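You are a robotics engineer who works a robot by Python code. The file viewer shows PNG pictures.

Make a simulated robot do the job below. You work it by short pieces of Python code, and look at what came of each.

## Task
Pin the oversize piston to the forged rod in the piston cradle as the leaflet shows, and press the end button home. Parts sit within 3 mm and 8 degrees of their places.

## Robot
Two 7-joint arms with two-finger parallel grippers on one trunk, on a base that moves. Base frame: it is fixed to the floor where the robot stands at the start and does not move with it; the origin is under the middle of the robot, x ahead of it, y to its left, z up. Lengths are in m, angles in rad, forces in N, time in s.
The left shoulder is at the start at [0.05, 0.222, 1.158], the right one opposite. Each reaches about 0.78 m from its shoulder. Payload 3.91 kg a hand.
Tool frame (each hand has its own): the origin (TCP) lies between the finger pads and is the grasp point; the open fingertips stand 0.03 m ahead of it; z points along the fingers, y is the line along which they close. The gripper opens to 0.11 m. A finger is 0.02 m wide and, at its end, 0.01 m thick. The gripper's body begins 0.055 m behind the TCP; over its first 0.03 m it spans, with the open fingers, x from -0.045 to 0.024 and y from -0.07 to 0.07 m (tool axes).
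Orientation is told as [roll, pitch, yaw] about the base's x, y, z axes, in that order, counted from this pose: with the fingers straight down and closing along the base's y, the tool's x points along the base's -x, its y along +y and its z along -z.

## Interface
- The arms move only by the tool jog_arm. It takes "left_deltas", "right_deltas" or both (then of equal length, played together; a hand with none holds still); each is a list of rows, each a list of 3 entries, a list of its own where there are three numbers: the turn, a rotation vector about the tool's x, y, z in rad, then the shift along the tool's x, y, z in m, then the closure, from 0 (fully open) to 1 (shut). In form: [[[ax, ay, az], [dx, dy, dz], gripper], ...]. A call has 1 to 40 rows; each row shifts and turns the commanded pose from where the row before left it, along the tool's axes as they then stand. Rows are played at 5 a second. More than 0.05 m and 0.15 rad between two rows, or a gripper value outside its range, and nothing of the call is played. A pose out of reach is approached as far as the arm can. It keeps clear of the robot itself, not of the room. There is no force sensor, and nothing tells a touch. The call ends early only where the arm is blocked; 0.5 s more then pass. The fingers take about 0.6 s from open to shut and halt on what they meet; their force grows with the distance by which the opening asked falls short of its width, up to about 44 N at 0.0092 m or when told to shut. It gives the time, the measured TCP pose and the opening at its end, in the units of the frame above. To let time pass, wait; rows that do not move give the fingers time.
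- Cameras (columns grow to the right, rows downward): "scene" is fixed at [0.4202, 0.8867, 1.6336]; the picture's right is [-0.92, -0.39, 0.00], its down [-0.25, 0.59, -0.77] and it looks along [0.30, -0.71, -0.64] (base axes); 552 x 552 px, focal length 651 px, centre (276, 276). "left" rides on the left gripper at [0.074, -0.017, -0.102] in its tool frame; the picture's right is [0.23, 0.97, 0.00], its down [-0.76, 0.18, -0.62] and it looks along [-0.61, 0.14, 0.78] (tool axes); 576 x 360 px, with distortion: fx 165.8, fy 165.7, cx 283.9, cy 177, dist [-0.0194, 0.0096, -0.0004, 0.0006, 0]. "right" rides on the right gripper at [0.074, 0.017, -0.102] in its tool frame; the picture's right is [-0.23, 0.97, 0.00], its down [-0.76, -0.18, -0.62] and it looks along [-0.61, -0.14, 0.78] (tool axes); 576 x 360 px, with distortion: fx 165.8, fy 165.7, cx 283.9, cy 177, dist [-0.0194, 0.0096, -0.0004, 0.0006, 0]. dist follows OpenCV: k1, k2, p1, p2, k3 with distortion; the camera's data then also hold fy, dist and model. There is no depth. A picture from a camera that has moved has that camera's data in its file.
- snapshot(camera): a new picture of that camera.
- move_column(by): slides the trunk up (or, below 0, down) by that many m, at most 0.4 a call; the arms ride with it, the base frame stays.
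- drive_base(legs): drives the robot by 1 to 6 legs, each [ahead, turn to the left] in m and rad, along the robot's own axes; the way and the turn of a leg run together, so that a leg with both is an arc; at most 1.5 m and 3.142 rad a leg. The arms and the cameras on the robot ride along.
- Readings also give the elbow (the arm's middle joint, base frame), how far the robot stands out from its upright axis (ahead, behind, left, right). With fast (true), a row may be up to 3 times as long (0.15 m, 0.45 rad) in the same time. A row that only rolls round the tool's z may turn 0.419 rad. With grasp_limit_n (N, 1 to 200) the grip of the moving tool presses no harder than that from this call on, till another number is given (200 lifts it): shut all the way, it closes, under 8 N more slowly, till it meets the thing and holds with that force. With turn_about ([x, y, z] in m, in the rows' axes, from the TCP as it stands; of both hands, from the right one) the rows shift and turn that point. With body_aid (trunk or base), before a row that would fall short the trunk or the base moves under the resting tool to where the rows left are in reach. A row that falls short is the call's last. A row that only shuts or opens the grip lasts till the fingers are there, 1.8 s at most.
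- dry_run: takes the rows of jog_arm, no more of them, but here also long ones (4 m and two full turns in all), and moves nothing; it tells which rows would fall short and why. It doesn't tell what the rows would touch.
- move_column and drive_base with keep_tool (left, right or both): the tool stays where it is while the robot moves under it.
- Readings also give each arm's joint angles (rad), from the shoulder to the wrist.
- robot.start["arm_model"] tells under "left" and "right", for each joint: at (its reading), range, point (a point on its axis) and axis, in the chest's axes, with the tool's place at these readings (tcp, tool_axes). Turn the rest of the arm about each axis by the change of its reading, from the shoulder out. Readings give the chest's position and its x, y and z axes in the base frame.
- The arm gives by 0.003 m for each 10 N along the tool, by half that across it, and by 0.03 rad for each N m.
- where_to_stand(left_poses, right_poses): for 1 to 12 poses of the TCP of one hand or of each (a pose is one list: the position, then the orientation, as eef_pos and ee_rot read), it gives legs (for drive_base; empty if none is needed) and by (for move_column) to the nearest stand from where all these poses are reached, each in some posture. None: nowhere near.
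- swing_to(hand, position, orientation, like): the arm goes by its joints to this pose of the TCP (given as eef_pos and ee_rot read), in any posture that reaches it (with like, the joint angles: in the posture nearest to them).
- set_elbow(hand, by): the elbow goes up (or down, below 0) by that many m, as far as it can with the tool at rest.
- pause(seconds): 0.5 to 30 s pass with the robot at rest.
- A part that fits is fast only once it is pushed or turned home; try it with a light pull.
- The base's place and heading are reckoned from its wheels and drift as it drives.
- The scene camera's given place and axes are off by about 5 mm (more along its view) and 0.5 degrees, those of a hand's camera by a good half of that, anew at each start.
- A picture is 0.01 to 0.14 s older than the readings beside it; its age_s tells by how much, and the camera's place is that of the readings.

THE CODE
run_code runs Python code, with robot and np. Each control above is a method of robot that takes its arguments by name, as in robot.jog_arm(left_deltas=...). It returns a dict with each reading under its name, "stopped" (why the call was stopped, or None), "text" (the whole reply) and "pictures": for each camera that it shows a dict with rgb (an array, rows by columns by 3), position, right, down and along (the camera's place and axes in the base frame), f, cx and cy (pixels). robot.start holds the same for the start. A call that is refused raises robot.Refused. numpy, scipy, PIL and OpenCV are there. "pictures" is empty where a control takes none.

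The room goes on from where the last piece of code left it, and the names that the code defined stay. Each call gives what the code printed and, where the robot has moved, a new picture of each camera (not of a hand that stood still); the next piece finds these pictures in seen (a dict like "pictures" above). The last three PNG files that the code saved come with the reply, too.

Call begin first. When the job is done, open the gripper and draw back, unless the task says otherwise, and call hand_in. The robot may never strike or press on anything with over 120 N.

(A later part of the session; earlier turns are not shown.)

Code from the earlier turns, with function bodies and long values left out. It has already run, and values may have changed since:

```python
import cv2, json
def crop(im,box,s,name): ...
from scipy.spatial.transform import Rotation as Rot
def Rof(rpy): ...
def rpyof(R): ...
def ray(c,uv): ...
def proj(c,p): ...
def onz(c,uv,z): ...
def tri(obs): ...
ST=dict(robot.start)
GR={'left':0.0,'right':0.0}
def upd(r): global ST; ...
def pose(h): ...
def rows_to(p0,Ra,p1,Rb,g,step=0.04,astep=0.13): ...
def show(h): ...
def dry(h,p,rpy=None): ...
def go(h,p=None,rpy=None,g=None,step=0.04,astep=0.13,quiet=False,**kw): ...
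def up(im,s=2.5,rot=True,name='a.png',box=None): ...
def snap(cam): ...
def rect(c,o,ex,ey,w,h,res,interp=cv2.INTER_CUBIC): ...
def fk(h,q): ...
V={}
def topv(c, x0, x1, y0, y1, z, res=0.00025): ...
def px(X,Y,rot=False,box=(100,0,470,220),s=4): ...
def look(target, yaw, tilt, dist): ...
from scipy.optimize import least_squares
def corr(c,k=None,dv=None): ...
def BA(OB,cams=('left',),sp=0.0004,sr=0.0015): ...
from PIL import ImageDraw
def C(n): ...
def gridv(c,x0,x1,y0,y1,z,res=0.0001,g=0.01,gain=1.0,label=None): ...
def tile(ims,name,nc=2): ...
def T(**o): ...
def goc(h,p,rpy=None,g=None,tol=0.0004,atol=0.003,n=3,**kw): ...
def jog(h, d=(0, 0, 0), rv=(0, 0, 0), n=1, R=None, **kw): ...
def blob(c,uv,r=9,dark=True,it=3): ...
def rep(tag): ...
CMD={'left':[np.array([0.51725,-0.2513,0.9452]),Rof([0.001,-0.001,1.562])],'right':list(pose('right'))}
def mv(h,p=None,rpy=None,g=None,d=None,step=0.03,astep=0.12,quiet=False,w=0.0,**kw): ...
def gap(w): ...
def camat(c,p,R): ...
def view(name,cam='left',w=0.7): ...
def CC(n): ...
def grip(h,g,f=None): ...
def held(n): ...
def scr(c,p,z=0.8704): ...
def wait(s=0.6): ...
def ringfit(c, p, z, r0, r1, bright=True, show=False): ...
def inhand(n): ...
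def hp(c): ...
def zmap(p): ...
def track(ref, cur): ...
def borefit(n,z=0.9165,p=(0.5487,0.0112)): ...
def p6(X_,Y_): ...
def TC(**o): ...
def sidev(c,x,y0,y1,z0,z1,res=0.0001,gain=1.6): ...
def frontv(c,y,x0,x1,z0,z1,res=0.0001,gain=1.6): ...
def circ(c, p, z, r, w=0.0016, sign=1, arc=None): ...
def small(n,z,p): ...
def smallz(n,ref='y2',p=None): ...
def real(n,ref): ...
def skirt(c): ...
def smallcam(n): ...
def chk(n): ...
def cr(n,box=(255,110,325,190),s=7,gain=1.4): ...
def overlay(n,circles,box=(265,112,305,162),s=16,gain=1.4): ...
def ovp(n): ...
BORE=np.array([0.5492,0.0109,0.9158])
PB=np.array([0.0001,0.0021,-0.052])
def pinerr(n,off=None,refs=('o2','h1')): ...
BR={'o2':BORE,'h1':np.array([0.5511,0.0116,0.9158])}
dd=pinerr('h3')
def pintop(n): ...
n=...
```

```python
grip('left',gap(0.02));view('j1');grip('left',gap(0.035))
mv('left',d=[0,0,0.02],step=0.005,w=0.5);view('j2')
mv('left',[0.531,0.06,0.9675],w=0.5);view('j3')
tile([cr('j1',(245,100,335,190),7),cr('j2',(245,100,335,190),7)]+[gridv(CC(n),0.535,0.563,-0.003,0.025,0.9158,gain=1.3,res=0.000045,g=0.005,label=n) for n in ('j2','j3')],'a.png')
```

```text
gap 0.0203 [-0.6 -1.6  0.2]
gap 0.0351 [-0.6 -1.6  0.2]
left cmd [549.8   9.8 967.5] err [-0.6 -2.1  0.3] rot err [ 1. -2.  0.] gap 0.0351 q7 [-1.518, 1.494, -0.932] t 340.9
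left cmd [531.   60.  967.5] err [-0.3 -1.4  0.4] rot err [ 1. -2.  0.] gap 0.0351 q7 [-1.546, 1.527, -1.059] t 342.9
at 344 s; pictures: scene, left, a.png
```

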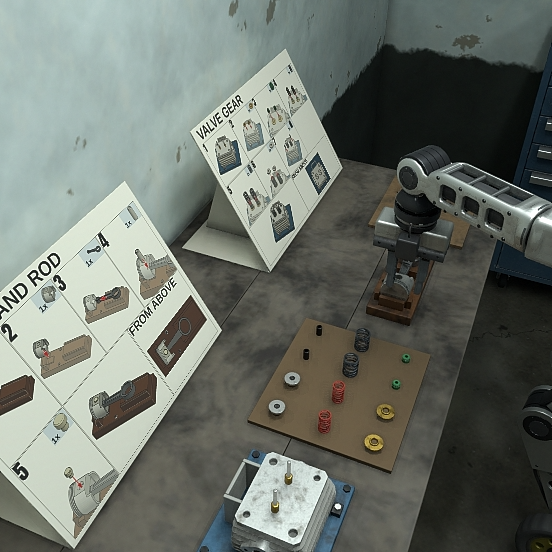

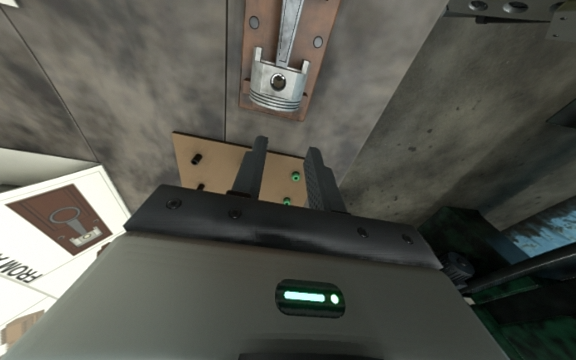

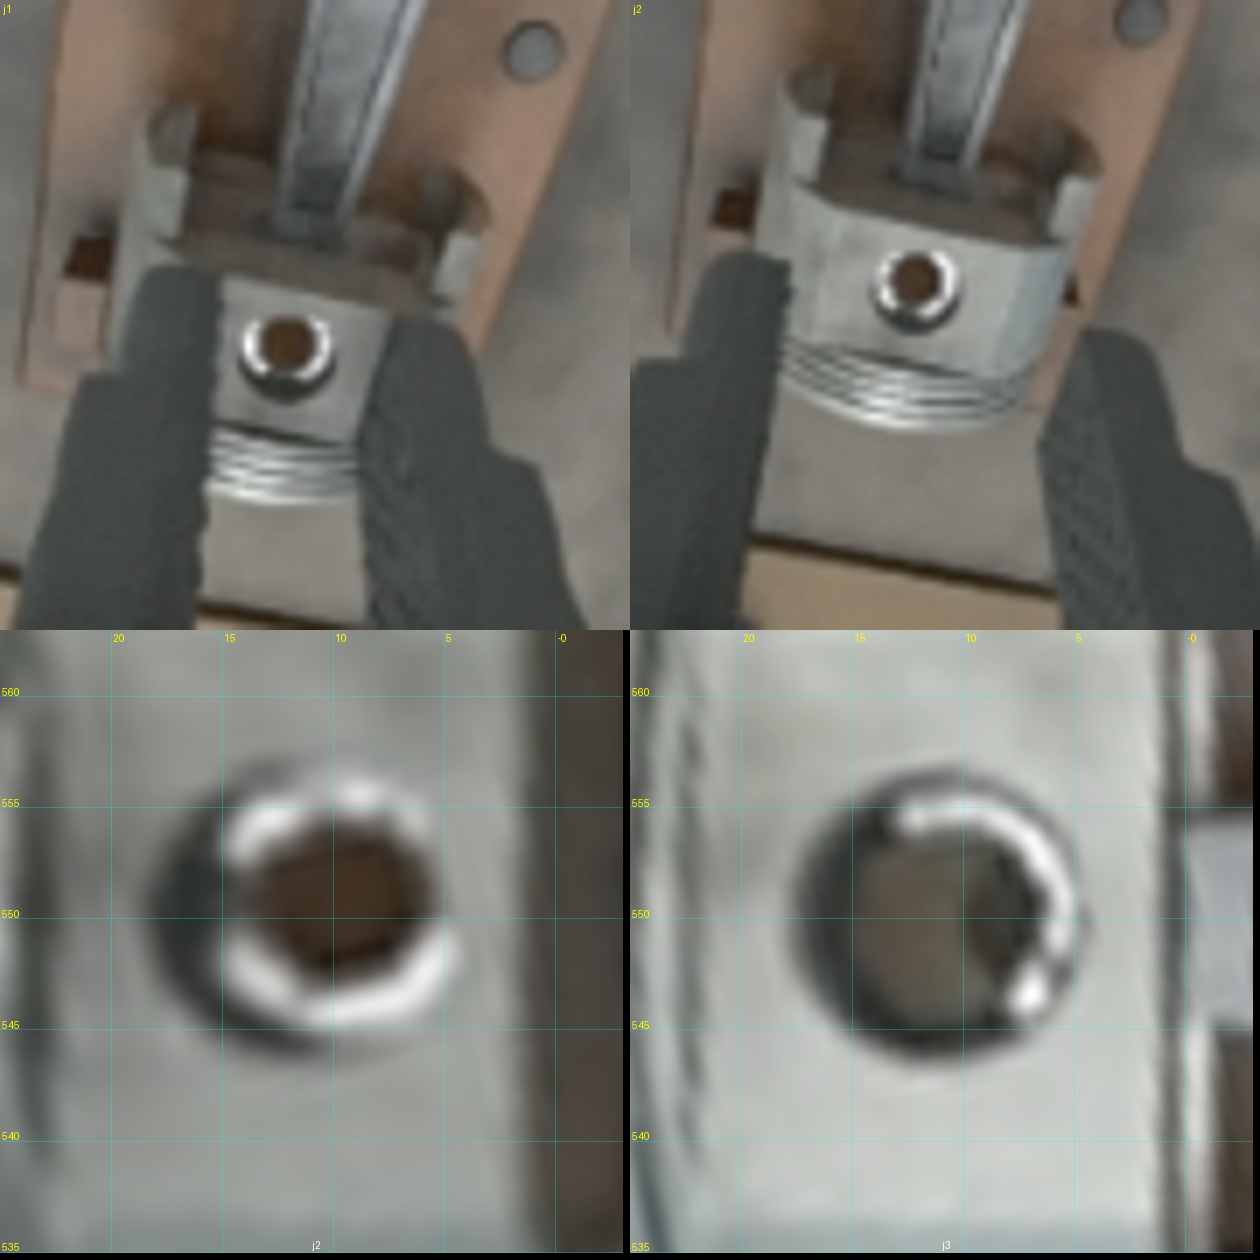

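```python
mv('left',[0.551,-0.174,0.9675],w=0.5,quiet=True);mv('left',[0.551,-0.174,0.945],step=0.008,w=0.5);view('k1')
print(circ(CC('k1'),[0.5691,-0.248],0.8686,0.006,0.002,-1))
mv('left',[0.5691,-0.249,0.945],w=0.5,quiet=True);mv('left',[0.5691,-0.249,0.915],step=0.008,w=0.5);view('k2')
print(circ(CC('k2'),[0.5691,-0.248],0.8686,0.006,0.002,-1))
tile([gridv(CC(n),0.554,0.584,-0.263,-0.233,0.8686,gain=1.,res=0.00005,g=0.005,label=n) for n in ('k1','k2')],'a.png')
tile([frontv(CC('n2'),-0.248,0.554,0.584,0.850,0.880,res=0.00005,gain=1),sidev(CC('n2'),0.5691,-0.263,-0.233,0.85,0.88,res=0.00005,gain=1),sidev(CC('s4'),0.5691,-0.263,-0.233,0.85,0.88,res=0.00005,gain=1),sidev(CC('p3'),0.5691,-0.263,-0.233,0.85,0.88,res=0.00005,gain=1)],'b.png')
```

```text
left cmd [ 551. -174.  945.] err [-0.3 -1.   0. ] rot err [ 1. -2.  0.] gap 0.0351 q7 [-1.511, 1.407, -0.475] t 347.5
(array([ 0.5701, -0.2487,  0.8686]), np.float64(0.012664417243444458))
left cmd [ 569.1 -249.   915. ] err [-0.6 -0.9  0.7] rot err [ 1. -2.  0.] gap 0.0351 q7 [-1.531, 1.363, -0.417] t 351.2
(array([ 0.5698, -0.2469,  0.8686]), np.float64(0.012554742770730806))
at 352 s; pictures: scene, left, a.png, b.png
```

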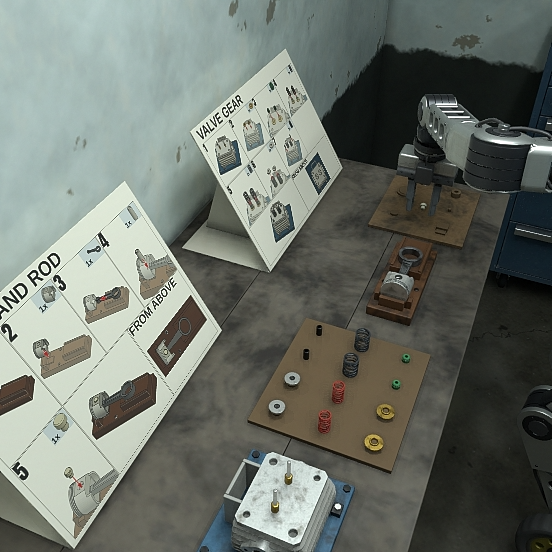

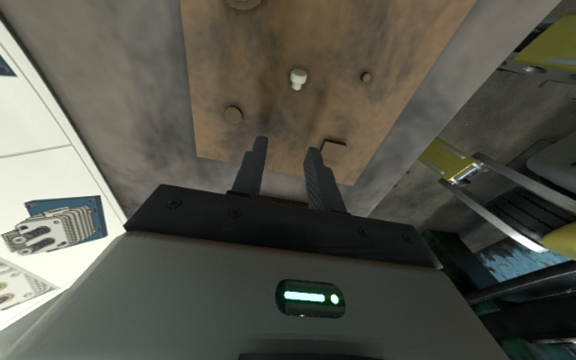

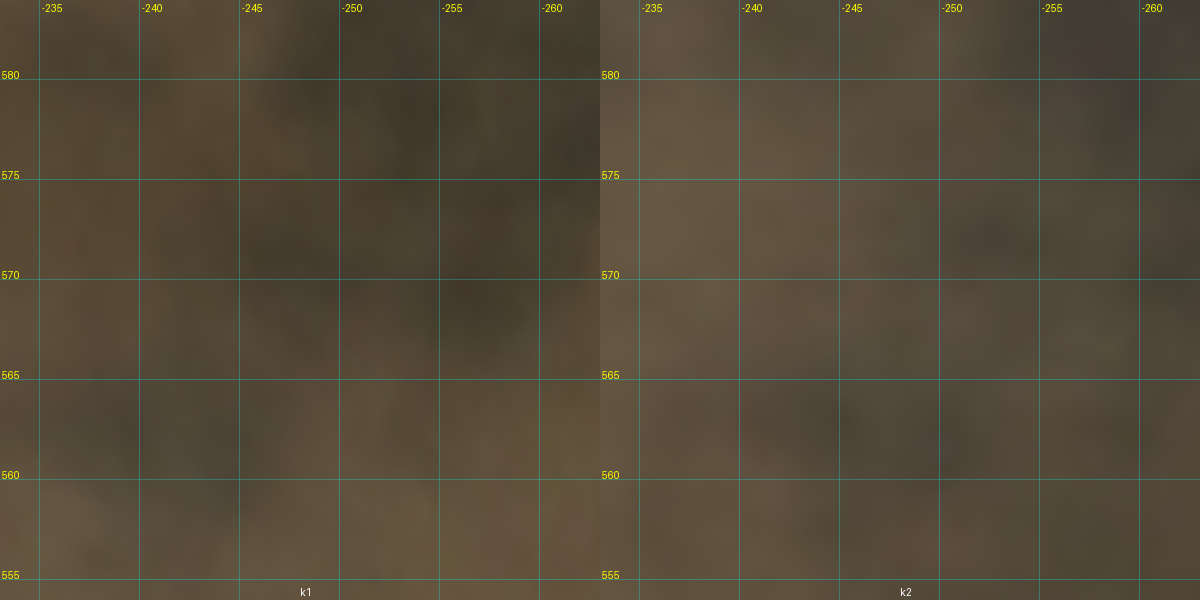

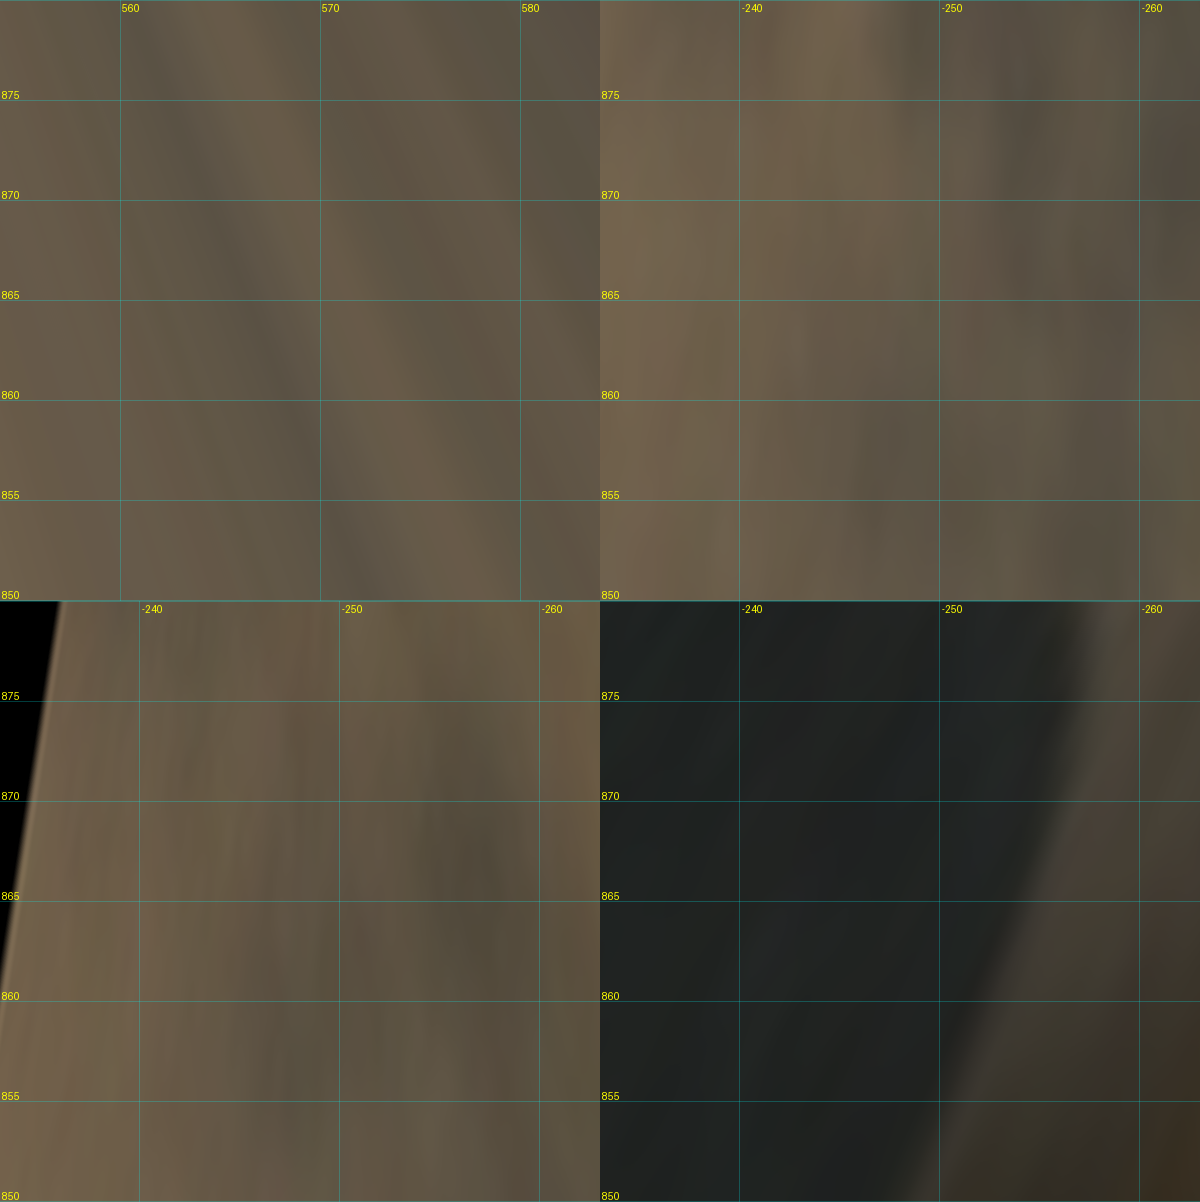

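```python
print(tri([(CC('k2'),(298,79)),(CC('n2'),(339,131)),(CC('s4'),(228,126)),(CC('p3'),(232,65))]))
mv('left',d=[0,0,0.02],quiet=True)
mv('left',[0.567,-0.30,0.935],w=0.5,quiet=True);mv('left',[0.567,-0.30,0.915],step=0.008,w=0.5);view('l1')
mv('left',[0.549,-0.232,0.915],w=0.5);view('l2')
mv('left',[0.56,-0.29,0.95],[0,0,0],g=gap(0.06),w=0.5,quiet=True)
mv('left',[0.565,-0.305,0.915],[0,-0.5,0],step=0.01,w=0.5);view('l3')
def around(n,p,r=22,s=14,gain=1.0):
    uv=np.round(proj(CC(n),p)).astype(int);return cr(n,(uv[0]-r,uv[1]-r,uv[0]+r,uv[1]+r),s,gain)
B0=tri([(CC('k2'),(298,79)),(CC('n2'),(339,131)),(CC('s4'),(228,126)),(CC('p3'),(232,65))])[0]
tile([around(n,B0) for n in ('l1','l2','l3','k2')],'a.png')
```

```text
(array([ 0.5717, -0.3044,  0.864 ]), [array([ 1.1, -0.6]), array([0.4, 0.2]), array([0.9, 0. ]), array([0.4, 1.1])])
left cmd [ 567. -300.  915.] err [ 0.4 -2.   2.1] rot err [ 1. -2.  0.] gap 0.0351 q7 [-1.524, 1.361, -0.367] t 355.4
left cmd [ 549. -232.  915.] err [-1.5 -2.6  2. ] rot err [ 1. -2.  0.] gap 0.0351 q7 [-1.56, 1.351, -0.367] t 357.6
left cmd [ 565. -305.  915.] err [-0.9 -1.1 -0.9] rot err [ 0.  3. -3.] gap 0.0602 q7 [-2.093, 1.278, -1.438] t 363.9
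at 365 s; pictures: scene, left, a.png
```

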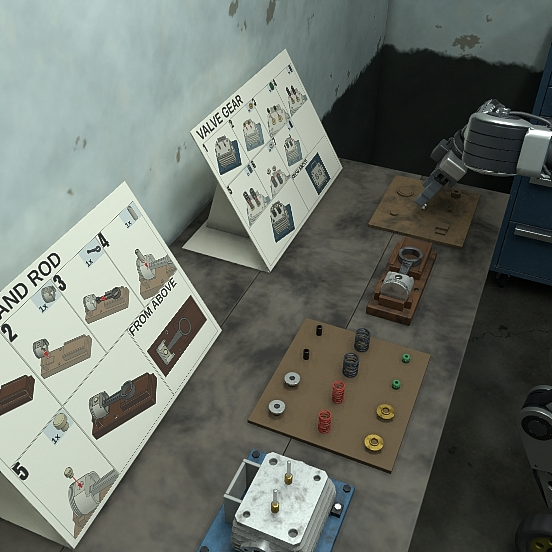

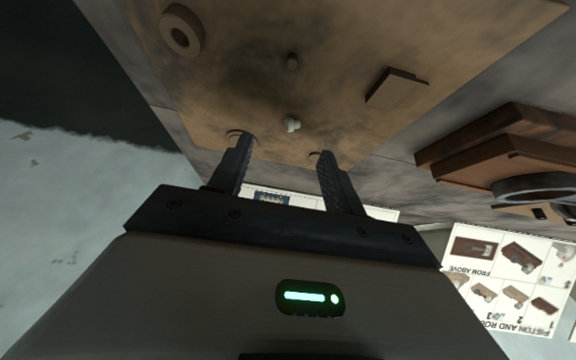

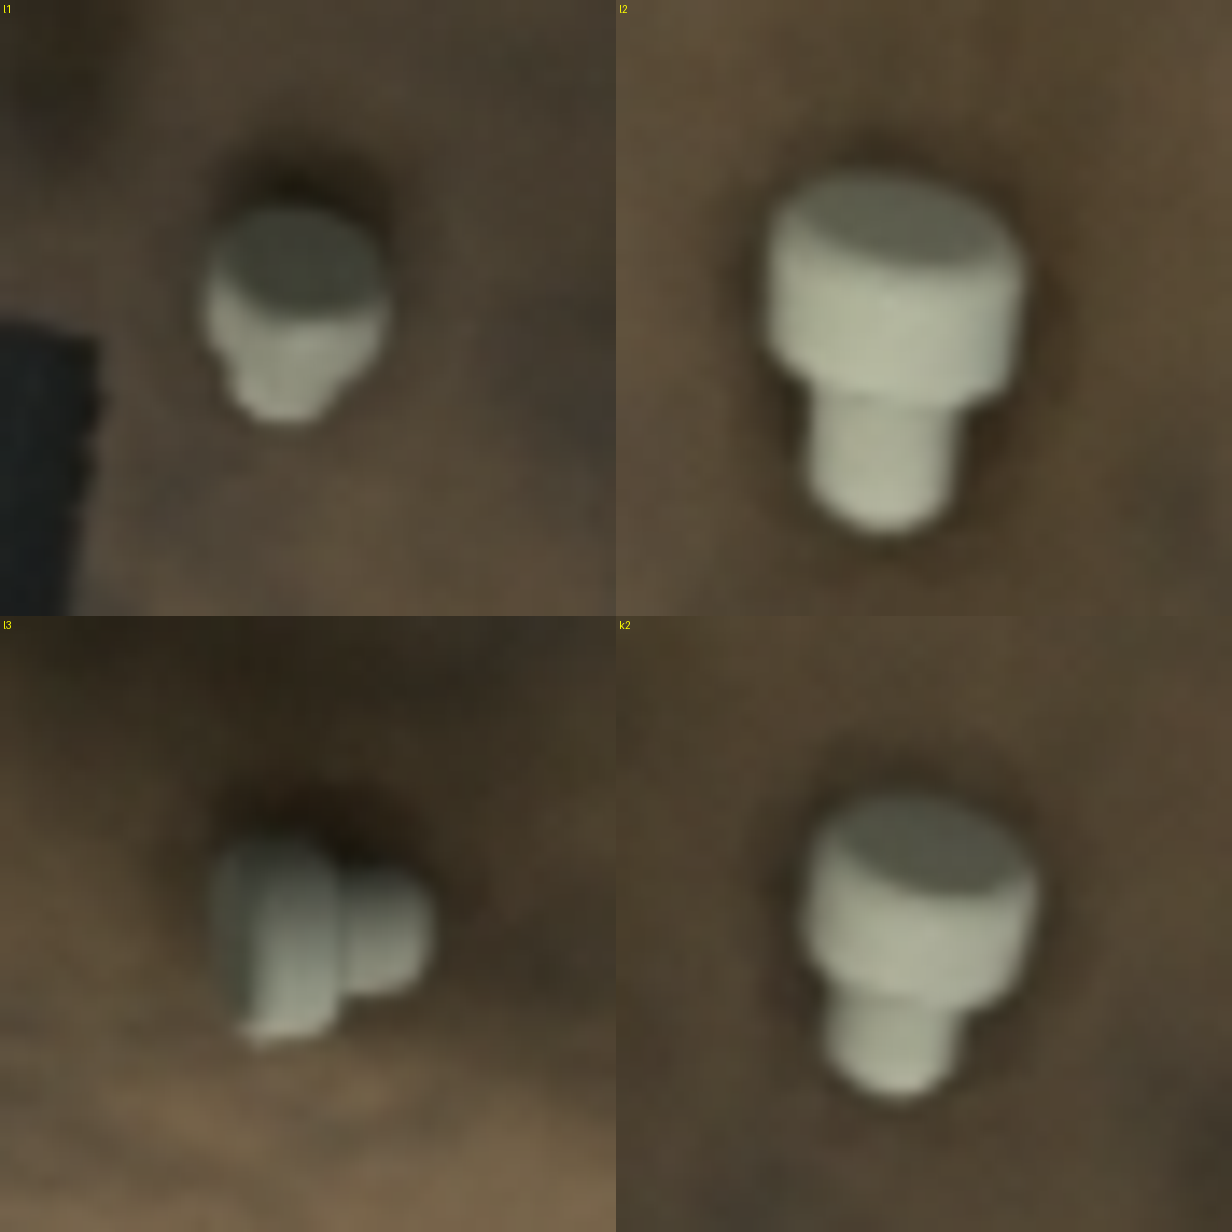

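```python
def axis_of(az,el): return np.array([np.cos(el)*np.cos(az),np.cos(el)*np.sin(az),np.sin(el)])
def btn_pts(p,a,rh,th,rs,ls):
    u=np.cross(a,[0.3,0.1,1]if abs(a[2])<0.8 else [1,0,0]);u/=np.linalg.norm(u);v=np.cross(a,u);t=np.linspace(0,2*np.pi,32,endpoint=False);ci=np.outer(np.cos(t),u)+np.outer(np.sin(t),v)
    ch=0.0005
    H=np.vstack([p+ci*(rh-ch),p+a*ch+ci*rh,p+a*(th-ch)+ci*rh,p+a*th+ci*(rh-ch)]);Sx=np.vstack([p+a*th+ci*rs,p+a*(th+ls-0.001)+ci*rs,p+a*(th+ls)+ci*(rs-0.0007)]);return H,Sx
def sd_poly(Q,pts):
    h=cv2.convexHull(Q.astype(np.float32),returnPoints=False).ravel();Q=Q[h];E=np.roll(Q,-1,0)-Q;N=np.c_[E[:,1],-E[:,0]];N/=np.linalg.norm(N,axis=1)[:,None]+1e-12
    if np.mean(np.sum(N*(Q-Q.mean(0)),1))<0:N=-N
    return np.max(pts@N.T-np.sum(N*Q,1),1)
def outline(n,p,r=24):
    uv=np.round(proj(CC(n),p)).astype(int);im=V[n]['rgb'][uv[1]-r:uv[1]+r,uv[0]-r:uv[0]+r].astype(np.float32);s=8
    im=cv2.resize(cv2.GaussianBlur(im,(0,0),0.5),None,fx=s,fy=s,interpolation=cv2.INTER_CUBIC)
    f=im[...,1]*1.22-im[...,0]; bg=np.median(f)
    loc=cv2.dilate(f,cv2.getStructuringElement(cv2.MORPH_ELLIPSE,(41,41)))
    m=((f-bg)>0.5*(loc-bg))&(f-bg>4);m=cv2.morphologyEx(m.astype(np.uint8),cv2.MORPH_CLOSE,np.ones((15,15)))
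    cs,_=cv2.findContours(m,cv2.RETR_EXTERNAL,cv2.CHAIN_APPROX_NONE);cs=max(cs,key=lambda c:cv2.pointPolygonTest(c,(r*s,r*s),True))[::5,0]
    return (cs+0.5)/s-0.5+uv-r
ns=['l1','l2','l3','k2','n2','s4','p3'];OL={n:outline(n,B0) for n in ns};CS={n:CC(n) for n in ns}
def fres(x):
    H,Sx=btn_pts(x[:3],axis_of(x[3],x[4]),*x[5:9]);res=[]
    for i,n in enumerate(ns):
        o=x[9+2*i:11+2*i];res+= [np.minimum(sd_poly(proj(CS[n],H)+o,OL[n]),sd_poly(proj(CS[n],Sx)+o,OL[n]))/0.5,o/0.7]
    return np.concatenate(res)
x0=np.r_[B0+[0,-0.005,0.001],1.57,-0.3,0.00625,0.006,0.0037,0.007,np.zeros(2*len(ns))]
s=least_squares(fres,x0,x_scale=np.r_[[1e-3]*3,.1,.1,[1e-3]*4,[1]*(2*len(ns))],loss='soft_l1',diff_step=1e-4);BX=s.x;print(BX[:3]*1000,np.degrees(BX[3:5]),BX[5:9]*1000,BX[9:])
def drawb(n,p,a,dims,o=(0,0),r=22,s=11,OLn=None,gain=1.0):
    uv=np.round(proj(CC(n),p+a*0.005)).astype(int);I=cr(n,(uv[0]-r,uv[1]-r,uv[0]+r,uv[1]+r),s,gain);d=ImageDraw.Draw(I)
    for Q in btn_pts(p,a,*dims):
        q=(proj(CC(n),Q)+o+0.5-uv+r)*s;h=cv2.convexHull(q.astype(np.float32))[:,0];d.line([tuple(k) for k in h]+[tuple(h[0])],fill='red')
    if OLn is not None:
        for q in (OLn+0.5-uv+r)*s:d.point(tuple(q),fill='cyan')
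    return I
tile([drawb(n,BX[:3],axis_of(*BX[3:5]),BX[5:9],BX[9+2*i:11+2*i],OLn=OL[n]) for i,n in enumerate(ns[:6])],'a.png',3)
tile([gridv(CC(n),0.497,0.537,-0.405,-0.365,0.8668,gain=1.5,res=0.00007,g=0.005,label=n) for n in ('o4','g3')],'b.png')
```

```text
[ 573.0246 -308.4413  866.2052] [ 94.1627 -22.6985] [6.0488 5.4191 3.638  6.773 ] [-0.2887 -0.157  -1.6963  1.4341 -0.0942 -0.3752 -0.2084  0.1762 -1.6654 -0.3556 -2.8098 -0.088   0.896  -0.7644]
at 365 s; pictures: a.png, b.png
```

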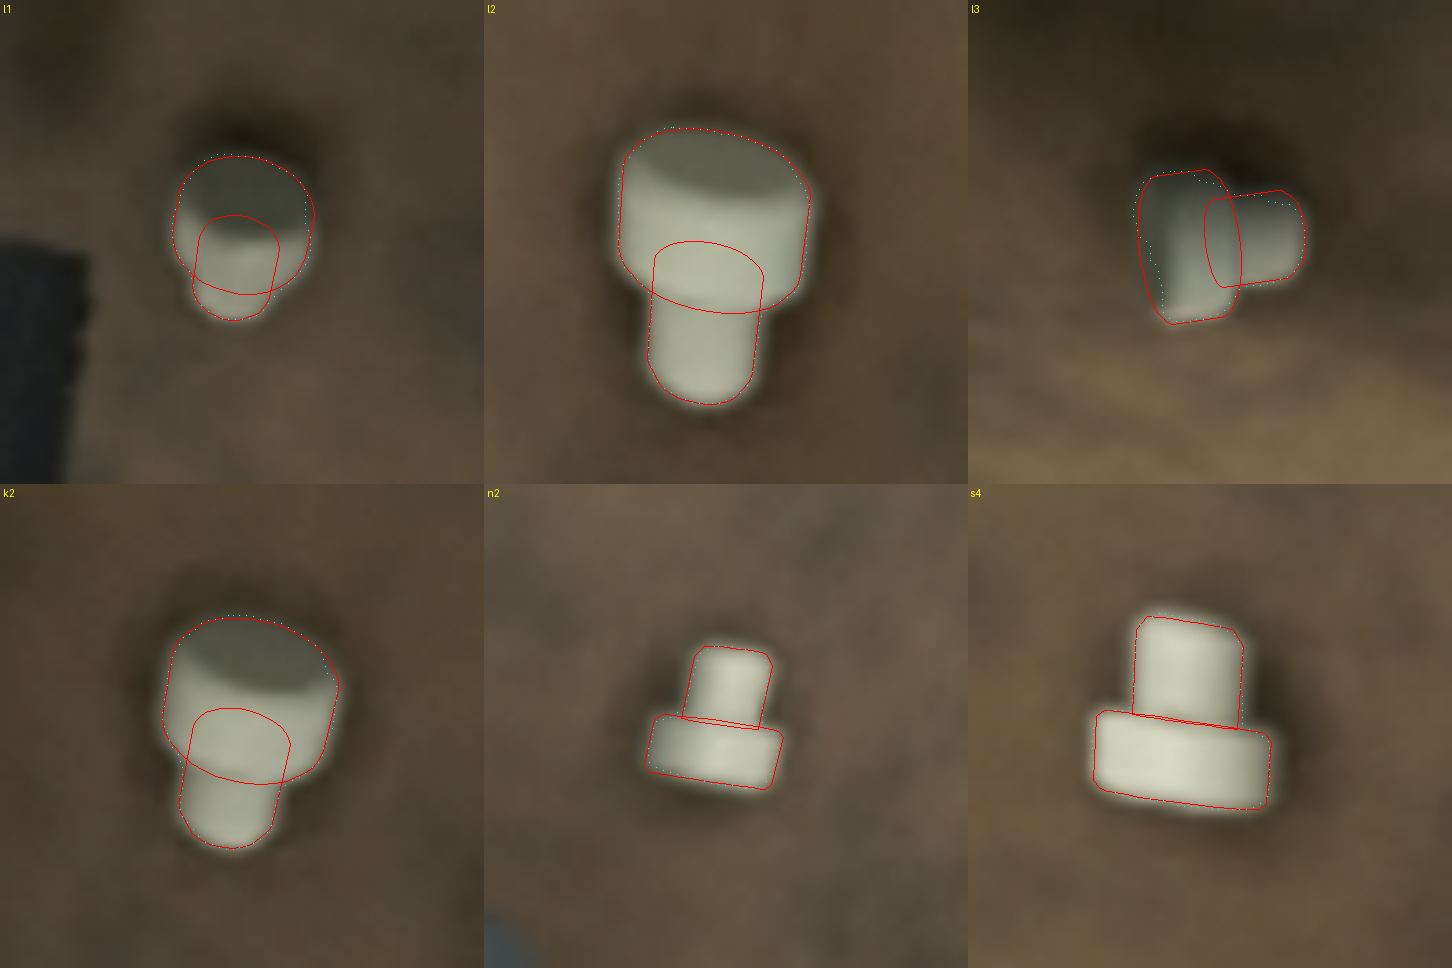

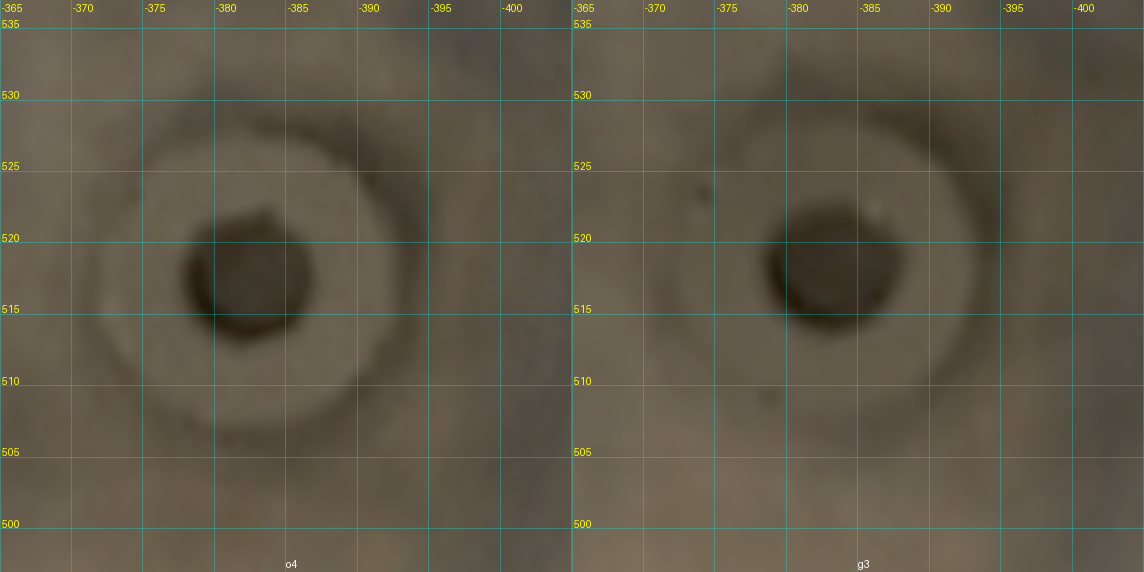

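```python
DIM=BX[5:9].copy();AZ=BX[3];EL=np.radians(-22)
def fitb(n,p,a,free=(0,1),r=24):
    ol=outline(n,p+a*0.005,r);c=CC(n)
    def f(x):
        q=p.copy();q[list(free)]+=x;H,Sx=btn_pts(q,a,*DIM);return np.minimum(sd_poly(proj(c,H),ol),sd_poly(proj(c,Sx),ol))/0.3
    s=least_squares(f,np.zeros(len(free)),x_scale=1e-3,loss='cauchy',diff_step=None,jac='3-point');q=p.copy();q[list(free)]+=s.x;print(n,'btn',np.round(q*1000,2),'rms',np.round(np.median(abs(s.fun))*0.3,2));return q,ol
A0=axis_of(AZ,EL)
for n in ('l1','l2','k2','l3','n2','s4'): fitb(n,np.array([0.573,-0.3084,0.8641]),A0)
RP=Rof([0,0,AZ]);at=RP.T@A0;print(at)
def Rfin(psi,at):
    # tool pose in which the held axis 'at' points straight down and the fingers point to azimuth psi
    h=np.array([0,0,1.])-at*at[2];h/=np.linalg.norm(h);Bt=np.c_[at,h,np.cross(at,h)]
    dn=np.array([0,0,-1.]);hw=np.array([np.cos(psi),np.sin(psi),0]);return np.c_[dn,hw,np.cross(dn,hw)]@Bt.T
mv('left',[0.565,-0.305,0.96],[0,0,0],quiet=True)
mv('left',[0.573,-0.312,0.95],RP,g=gap(0.03),w=0.5)
def dry2(h,wps):
    p0,Ra=CMD[h];rows=[]
    for p,R in wps:
        rows+=rows_to(p0,Ra,np.array(p),R,GR[h],0.1,0.25);p0,Ra=np.array(p),R
    print(len(rows),robot.dry_run(**{h+'_deltas':rows})['text'])
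for psi in (0.3,0,-0.35,-0.7):
    Rf=Rfin(psi,at);pt=np.array([0.5176,-0.3825,0.873])-Rf@[-0.006,0,0.025]
    print(psi,pt,end=' ');dry2('left',[([0.55,-0.33,1.0],Rof([0,0,np.pi+psi-0.6])),(pt+[0,0,0.1],Rf),(pt,Rf)])
```

```text
l1 btn [ 573.19 -307.67  864.1 ] rms 0.16
l2 btn [ 574.19 -307.35  864.1 ] rms 0.24
k2 btn [ 572.97 -308.09  864.1 ] rms 0.18
l3 btn [ 574.9  -308.38  864.1 ] rms 0.24
n2 btn [ 572.   -309.21  864.1 ] rms 0.14
s4 btn [ 570.29 -309.86  864.1 ] rms 0.14
[-0.9272  0.      0.3746]
left cmd [ 573. -312.  950.] err [-0.5 -0.4  1.4] rot err [3. 2. 3.] gap 0.0303 q7 [-1.428, 1.414, -0.305] t 369.8
0.3 [ 0.4976 -0.3887  0.8879] 12 every row is in reach
0 [ 0.4967 -0.3825  0.8879] 11 every row is in reach
-0.35 [ 0.4979 -0.3753  0.8879] 10 every row is in reach
-0.7 [ 0.5016 -0.369   0.8879] 8 left hand would fall short: row 7, 8 (row 7: joint 5 at its end (1 is at the shoulder); short by 0.007 m and 0.14 rad; another posture of the arm reaches the last pose; with body_aid the robot looks for a place from which the rows are in reach)
at 370 s; pictures: scene, left
```

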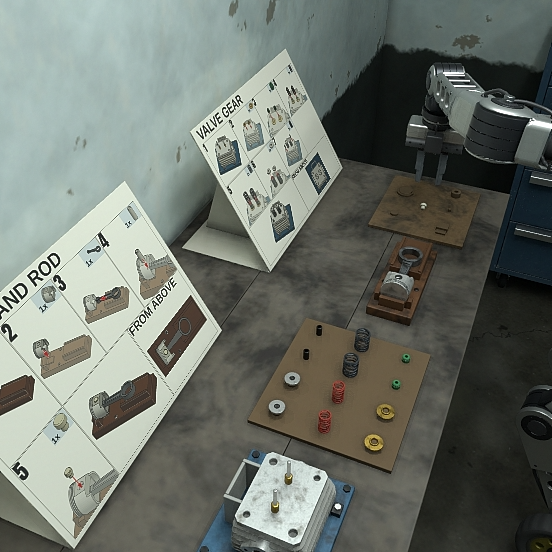

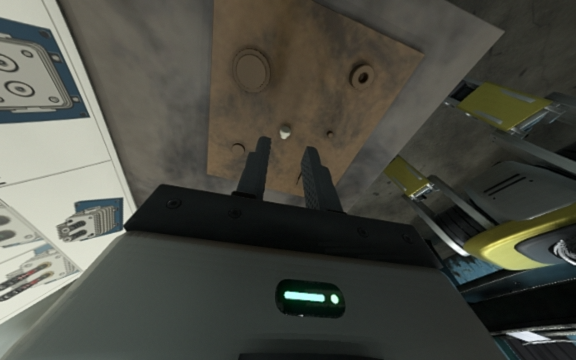

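```python
mv('left',[0.5733,-0.3114,0.905],step=0.01,w=0.5);view('m1');fitb('m1',np.array([0.573,-0.3079,0.8641]),A0)
mv('left',[0.5733,-0.3114,0.8905],step=0.003,w=0.5);view('m2');fitb('m2',np.array([0.573,-0.3079,0.8641]),A0)
for z in (0.8885,0.887,0.8855,0.884):
    mv('left',[0.5733,-0.3114,z],step=0.001,w=0.5,quiet=True);n='m%d'%round(z*1e4);view(n);e=track('m2',n)
    if e[2]>0.0011:break
q,ol=fitb(n,np.array([0.573,-0.3079,0.8641]),A0)
tile([drawb(n,q,A0,DIM,OLn=ol,r=35,gain=1.4)],'a.png',1)
```

```text
left cmd [ 573.3 -311.4  905. ] err [-1.6 -1.3  0.2] rot err [3. 2. 3.] gap 0.0303 q7 [-1.484, 1.339, -0.305] t 371.7
m1 btn [ 572.64 -307.11  864.1 ] rms 0.21
left cmd [ 573.3 -311.4  890.5] err [-0.4 -0.8  0.9] rot err [3. 2. 3.] gap 0.0303 q7 [-1.504, 1.302, -0.309] t 374.1
m2 btn [ 572.59 -307.99  864.1 ] rms 0.15
  m8885 cmd [ 573.3 -311.4  888.5] real-cmd [-0.56 -0.22 -1.07] rot [-0.1  0.6 -0.1] n 305 med 0.13
  m8870 cmd [ 573.3 -311.4  887. ] real-cmd [-0.57 -0.23 -0.57] rot [-0.2  0.8  0.1] n 305 med 0.14
  m8855 cmd [ 573.3 -311.4  885.5] real-cmd [-0.59 -0.2   0.7 ] rot [-1.3 -1.   0.3] n 305 med 0.15
  m8840 cmd [ 573.3 -311.4  884. ] real-cmd [-0.58 -0.21  2.22] rot [-1.1 -0.9  0.1] n 305 med 0.14
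m8840 btn [ 573.51 -309.3   864.1 ] rms 0.24
at 382 s; pictures: scene, left, a.png
```

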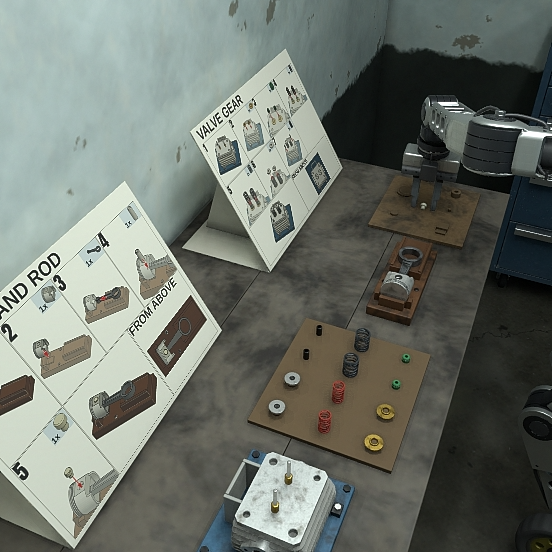

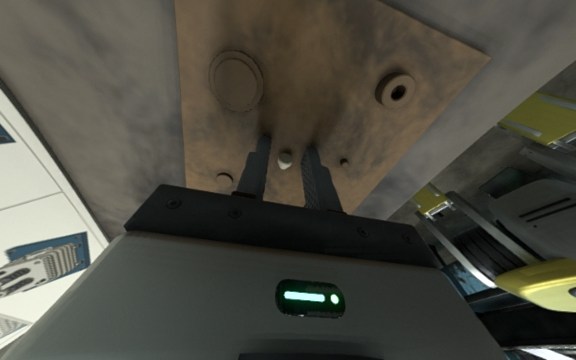

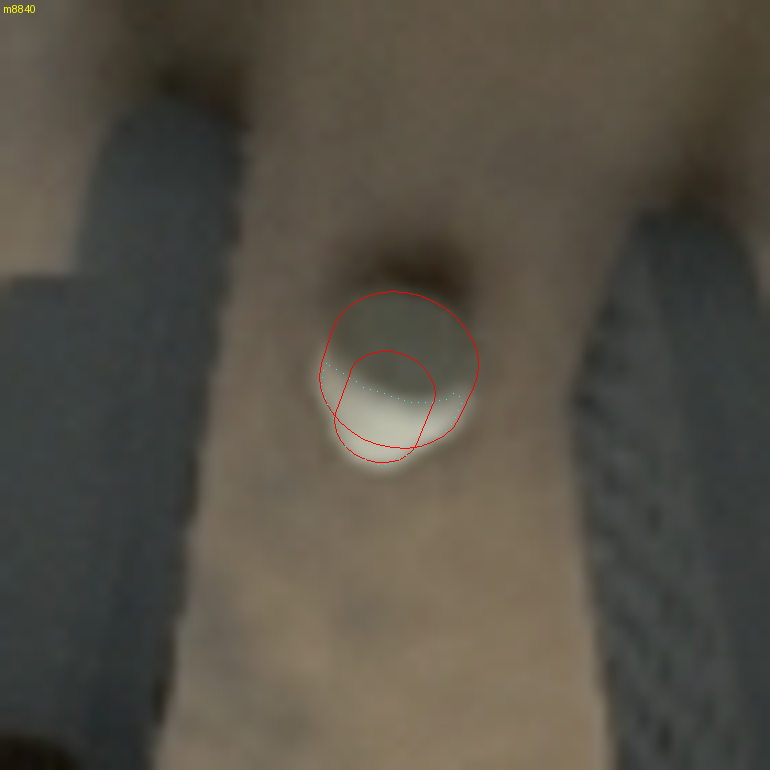

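```python
mv('left',[0.5733,-0.3114,0.8877],step=0.002,w=0.5);view('m3');track('m2','m3');q3,_=fitb('m3',np.array([0.573,-0.3079,0.8641]),A0)
grip('left',gap(0.017));grip('left',1.0,18);view('m4')
mv('left',d=[0,0,0.01],step=0.003,quiet=True);mv('left',d=[0,0,0.05],step=0.015,w=0.5);view('m5')
p3_,R3_=V['m3']['cmd'];bt=R3_.T@(q3-p3_);print(bt*1000)
def drawh(n,r=30,s=8,gain=1.4):
    p,R=V[n]['cmd'];return drawb(n,p+R@bt,R@at,DIM,r=r,s=s,gain=gain)
tile([drawh(n) for n in ('m3','m4','m5')],'a.png',3)
```

```text
left cmd [ 573.3 -311.4  887.7] err [-0.5 -2.1  1.8] rot err [3. 2. 3.] gap 0.0303 q7 [-1.51, 1.297, -0.307] t 383.4
  m3 cmd [ 573.3 -311.4  887.7] real-cmd [-0.5  -0.24 -0.42] rot [-0.6  0.2  0.1] n 305 med 0.13
m3 btn [ 572.87 -307.26  864.1 ] rms 0.24
gap 0.0182 [-0.5 -2.   1.8]
gap 0.0117 [-0.5 -2.   1.8]
left cmd [ 573.3 -311.4  947.7] err [-0.2  0.   1.9] rot err [3. 2. 3.] gap 0.0117 q7 [-1.447, 1.403, -0.304] t 391.9
[-4.1624  0.1291 23.6   ]
at 393 s; pictures: scene, left, a.png
```

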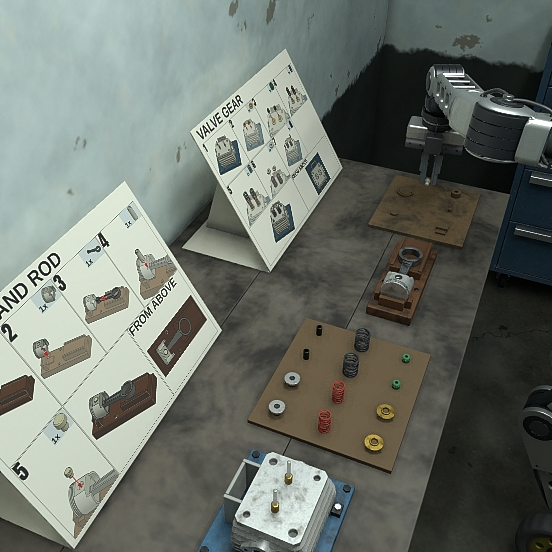

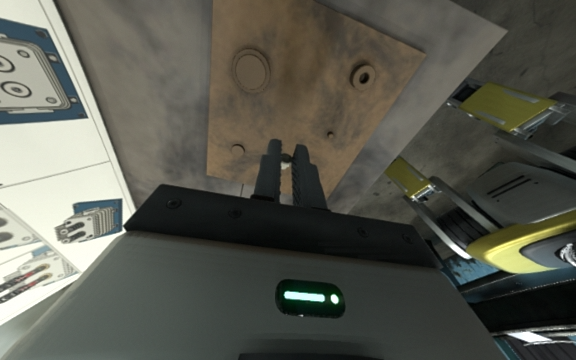

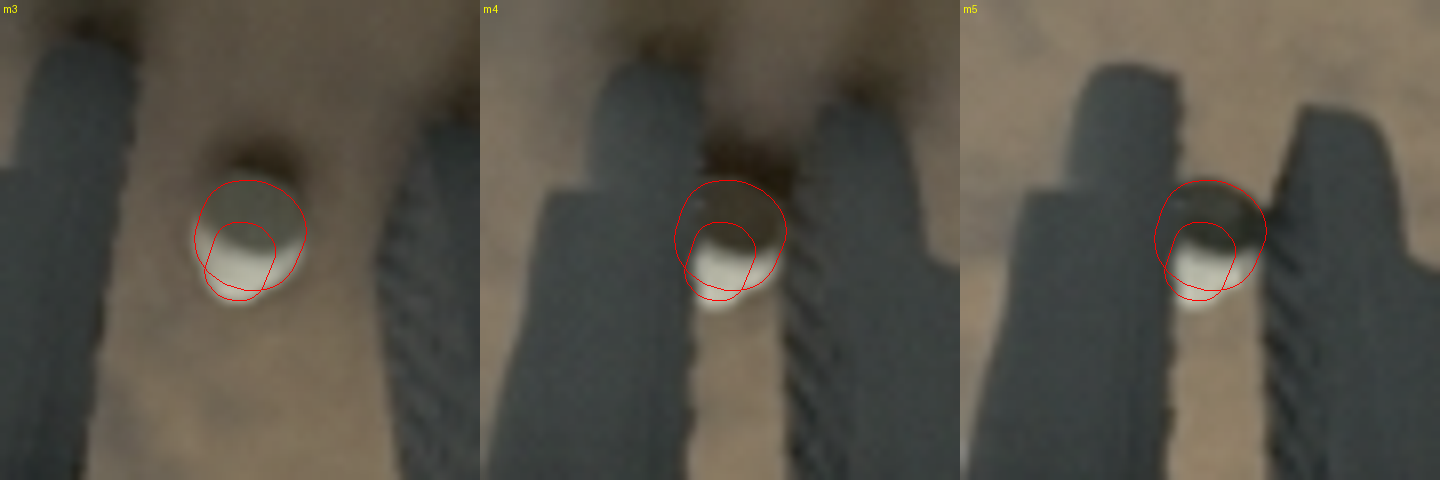

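```python
Rf=Rfin(0.0,at);se=bt+at*0.0122+[-0.0005,0,0];HOLD=np.array([0.5176,-0.3830,0.8668])
mv('left',[0.55,-0.33,1.0],Rof([0,0,np.pi-0.6]))
mv('left',HOLD+[0,0,0.10]-Rf@se,Rf,w=0.5,astep=0.1);show('left');view('f1')
mv('left',HOLD+[0,0,0.035]-Rf@se,step=0.012,w=0.5);show('left');view('f2')
print(fk('left',ST['left_joint angles'])[2])
tile([drawh('f1'),drawh('f2'),gridv(CC('f2'),0.497,0.537,-0.405,-0.365,0.8668,gain=1.5,res=0.00008,g=0.005)],'a.png',3)
```

```text
left cmd [ 550. -330. 1000.] err [ 0.  -1.8  0.4] rot err [ 1. -3.  6.] gap 0.0117 q7 [-1.346, 1.456, 0.674] t 394.7
left cmd [ 497.5 -382.9  992.2] err [-1.2 -2.6  1.5] rot err [-4.  2.  0.] gap 0.0117 q7 [-2.473, 1.784, 2.349] t 398.5
left pos [ 0.4963 -0.3855  0.9937] rot [ 0.01   1.185 -3.132] gap 0.0117 q [1.813, -0.021, -2.107, 1.991, -2.473, 1.784, 2.349] elb [0.4321, -0.1743, 1.2239] t 398.5
left cmd [ 497.5 -382.9  927.2] err [-0.9 -2.6  3.6] rot err [-3.  2. -1.] gap 0.0117 q7 [-2.573, 1.758, 2.438] t 401.2
left pos [ 0.4966 -0.3855  0.9308] rot [ 0.009  1.185 -3.134] gap 0.0117 q [1.674, -0.084, -2.238, 1.888, -2.573, 1.758, 2.438] elb [0.434, -0.19, 1.1822] t 401.2
[[ 0.141  -0.1531  1.1646]
 [ 0.1542 -0.0901  1.1646]
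 [ 0.2393 -0.1156  1.1739]
 [ 0.4344 -0.1906  1.1833]
 [ 0.41   -0.2597  1.1239]
 [ 0.3217 -0.3847  1.0017]
 [ 0.3727 -0.3846  0.9812]]
at 402 s; pictures: scene, left, a.png
```

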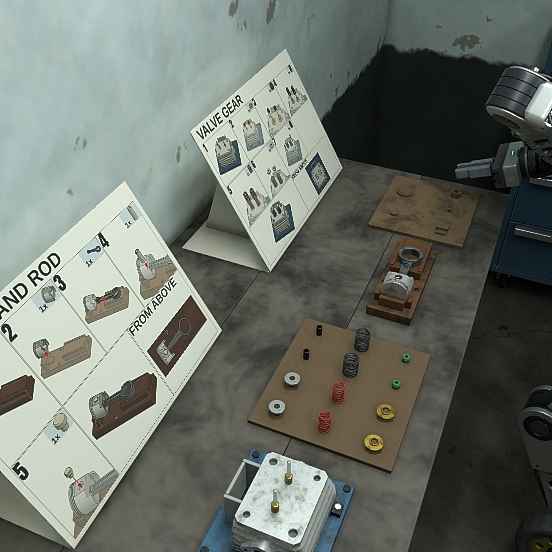

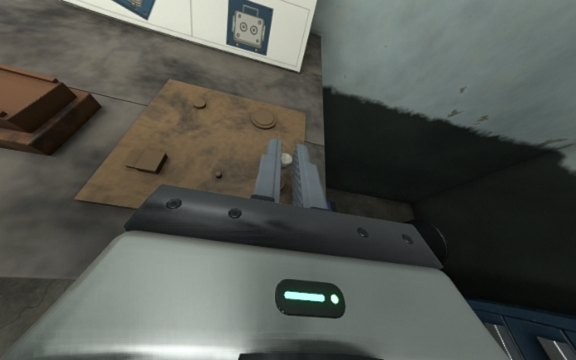

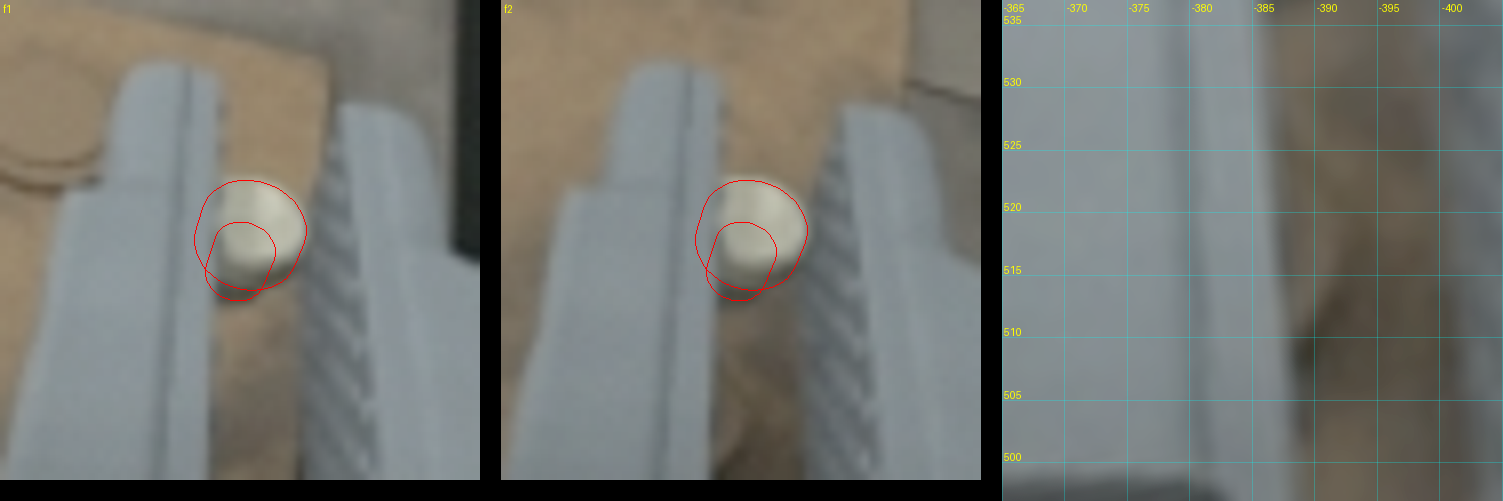

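```python
base=HOLD+[0,0,0.014]-Rf@se
mv('left',base+[0,0.033,0],step=0.008,w=0.5);view('f3')
mv('left',base+[0,-0.030,0],step=0.01,w=0.5);view('f4')
tile([gridv(CC(n),0.497,0.537,-0.405,-0.365,0.8668,gain=1.5,res=0.00006,g=0.005,label=n) for n in ('f3','f4')],'a.png',2)
up(V['f3']['rgb'],box=(60,40,420,220),s=4,name='b.png',rot=False)
```

```text
left cmd [ 497.5 -349.9  906.2] err [-0.7 -2.1  1.1] rot err [-3.  2. -1.] gap 0.0117 q7 [-2.648, 1.765, 2.501] t 403.9
left cmd [ 497.5 -412.9  906.2] err [-0.5 -1.2  0.6] rot err [-3.  2. -1.] gap 0.0117 q7 [-2.592, 1.735, 2.403] t 406.8
at 408 s; pictures: scene, left, a.png, b.png
```

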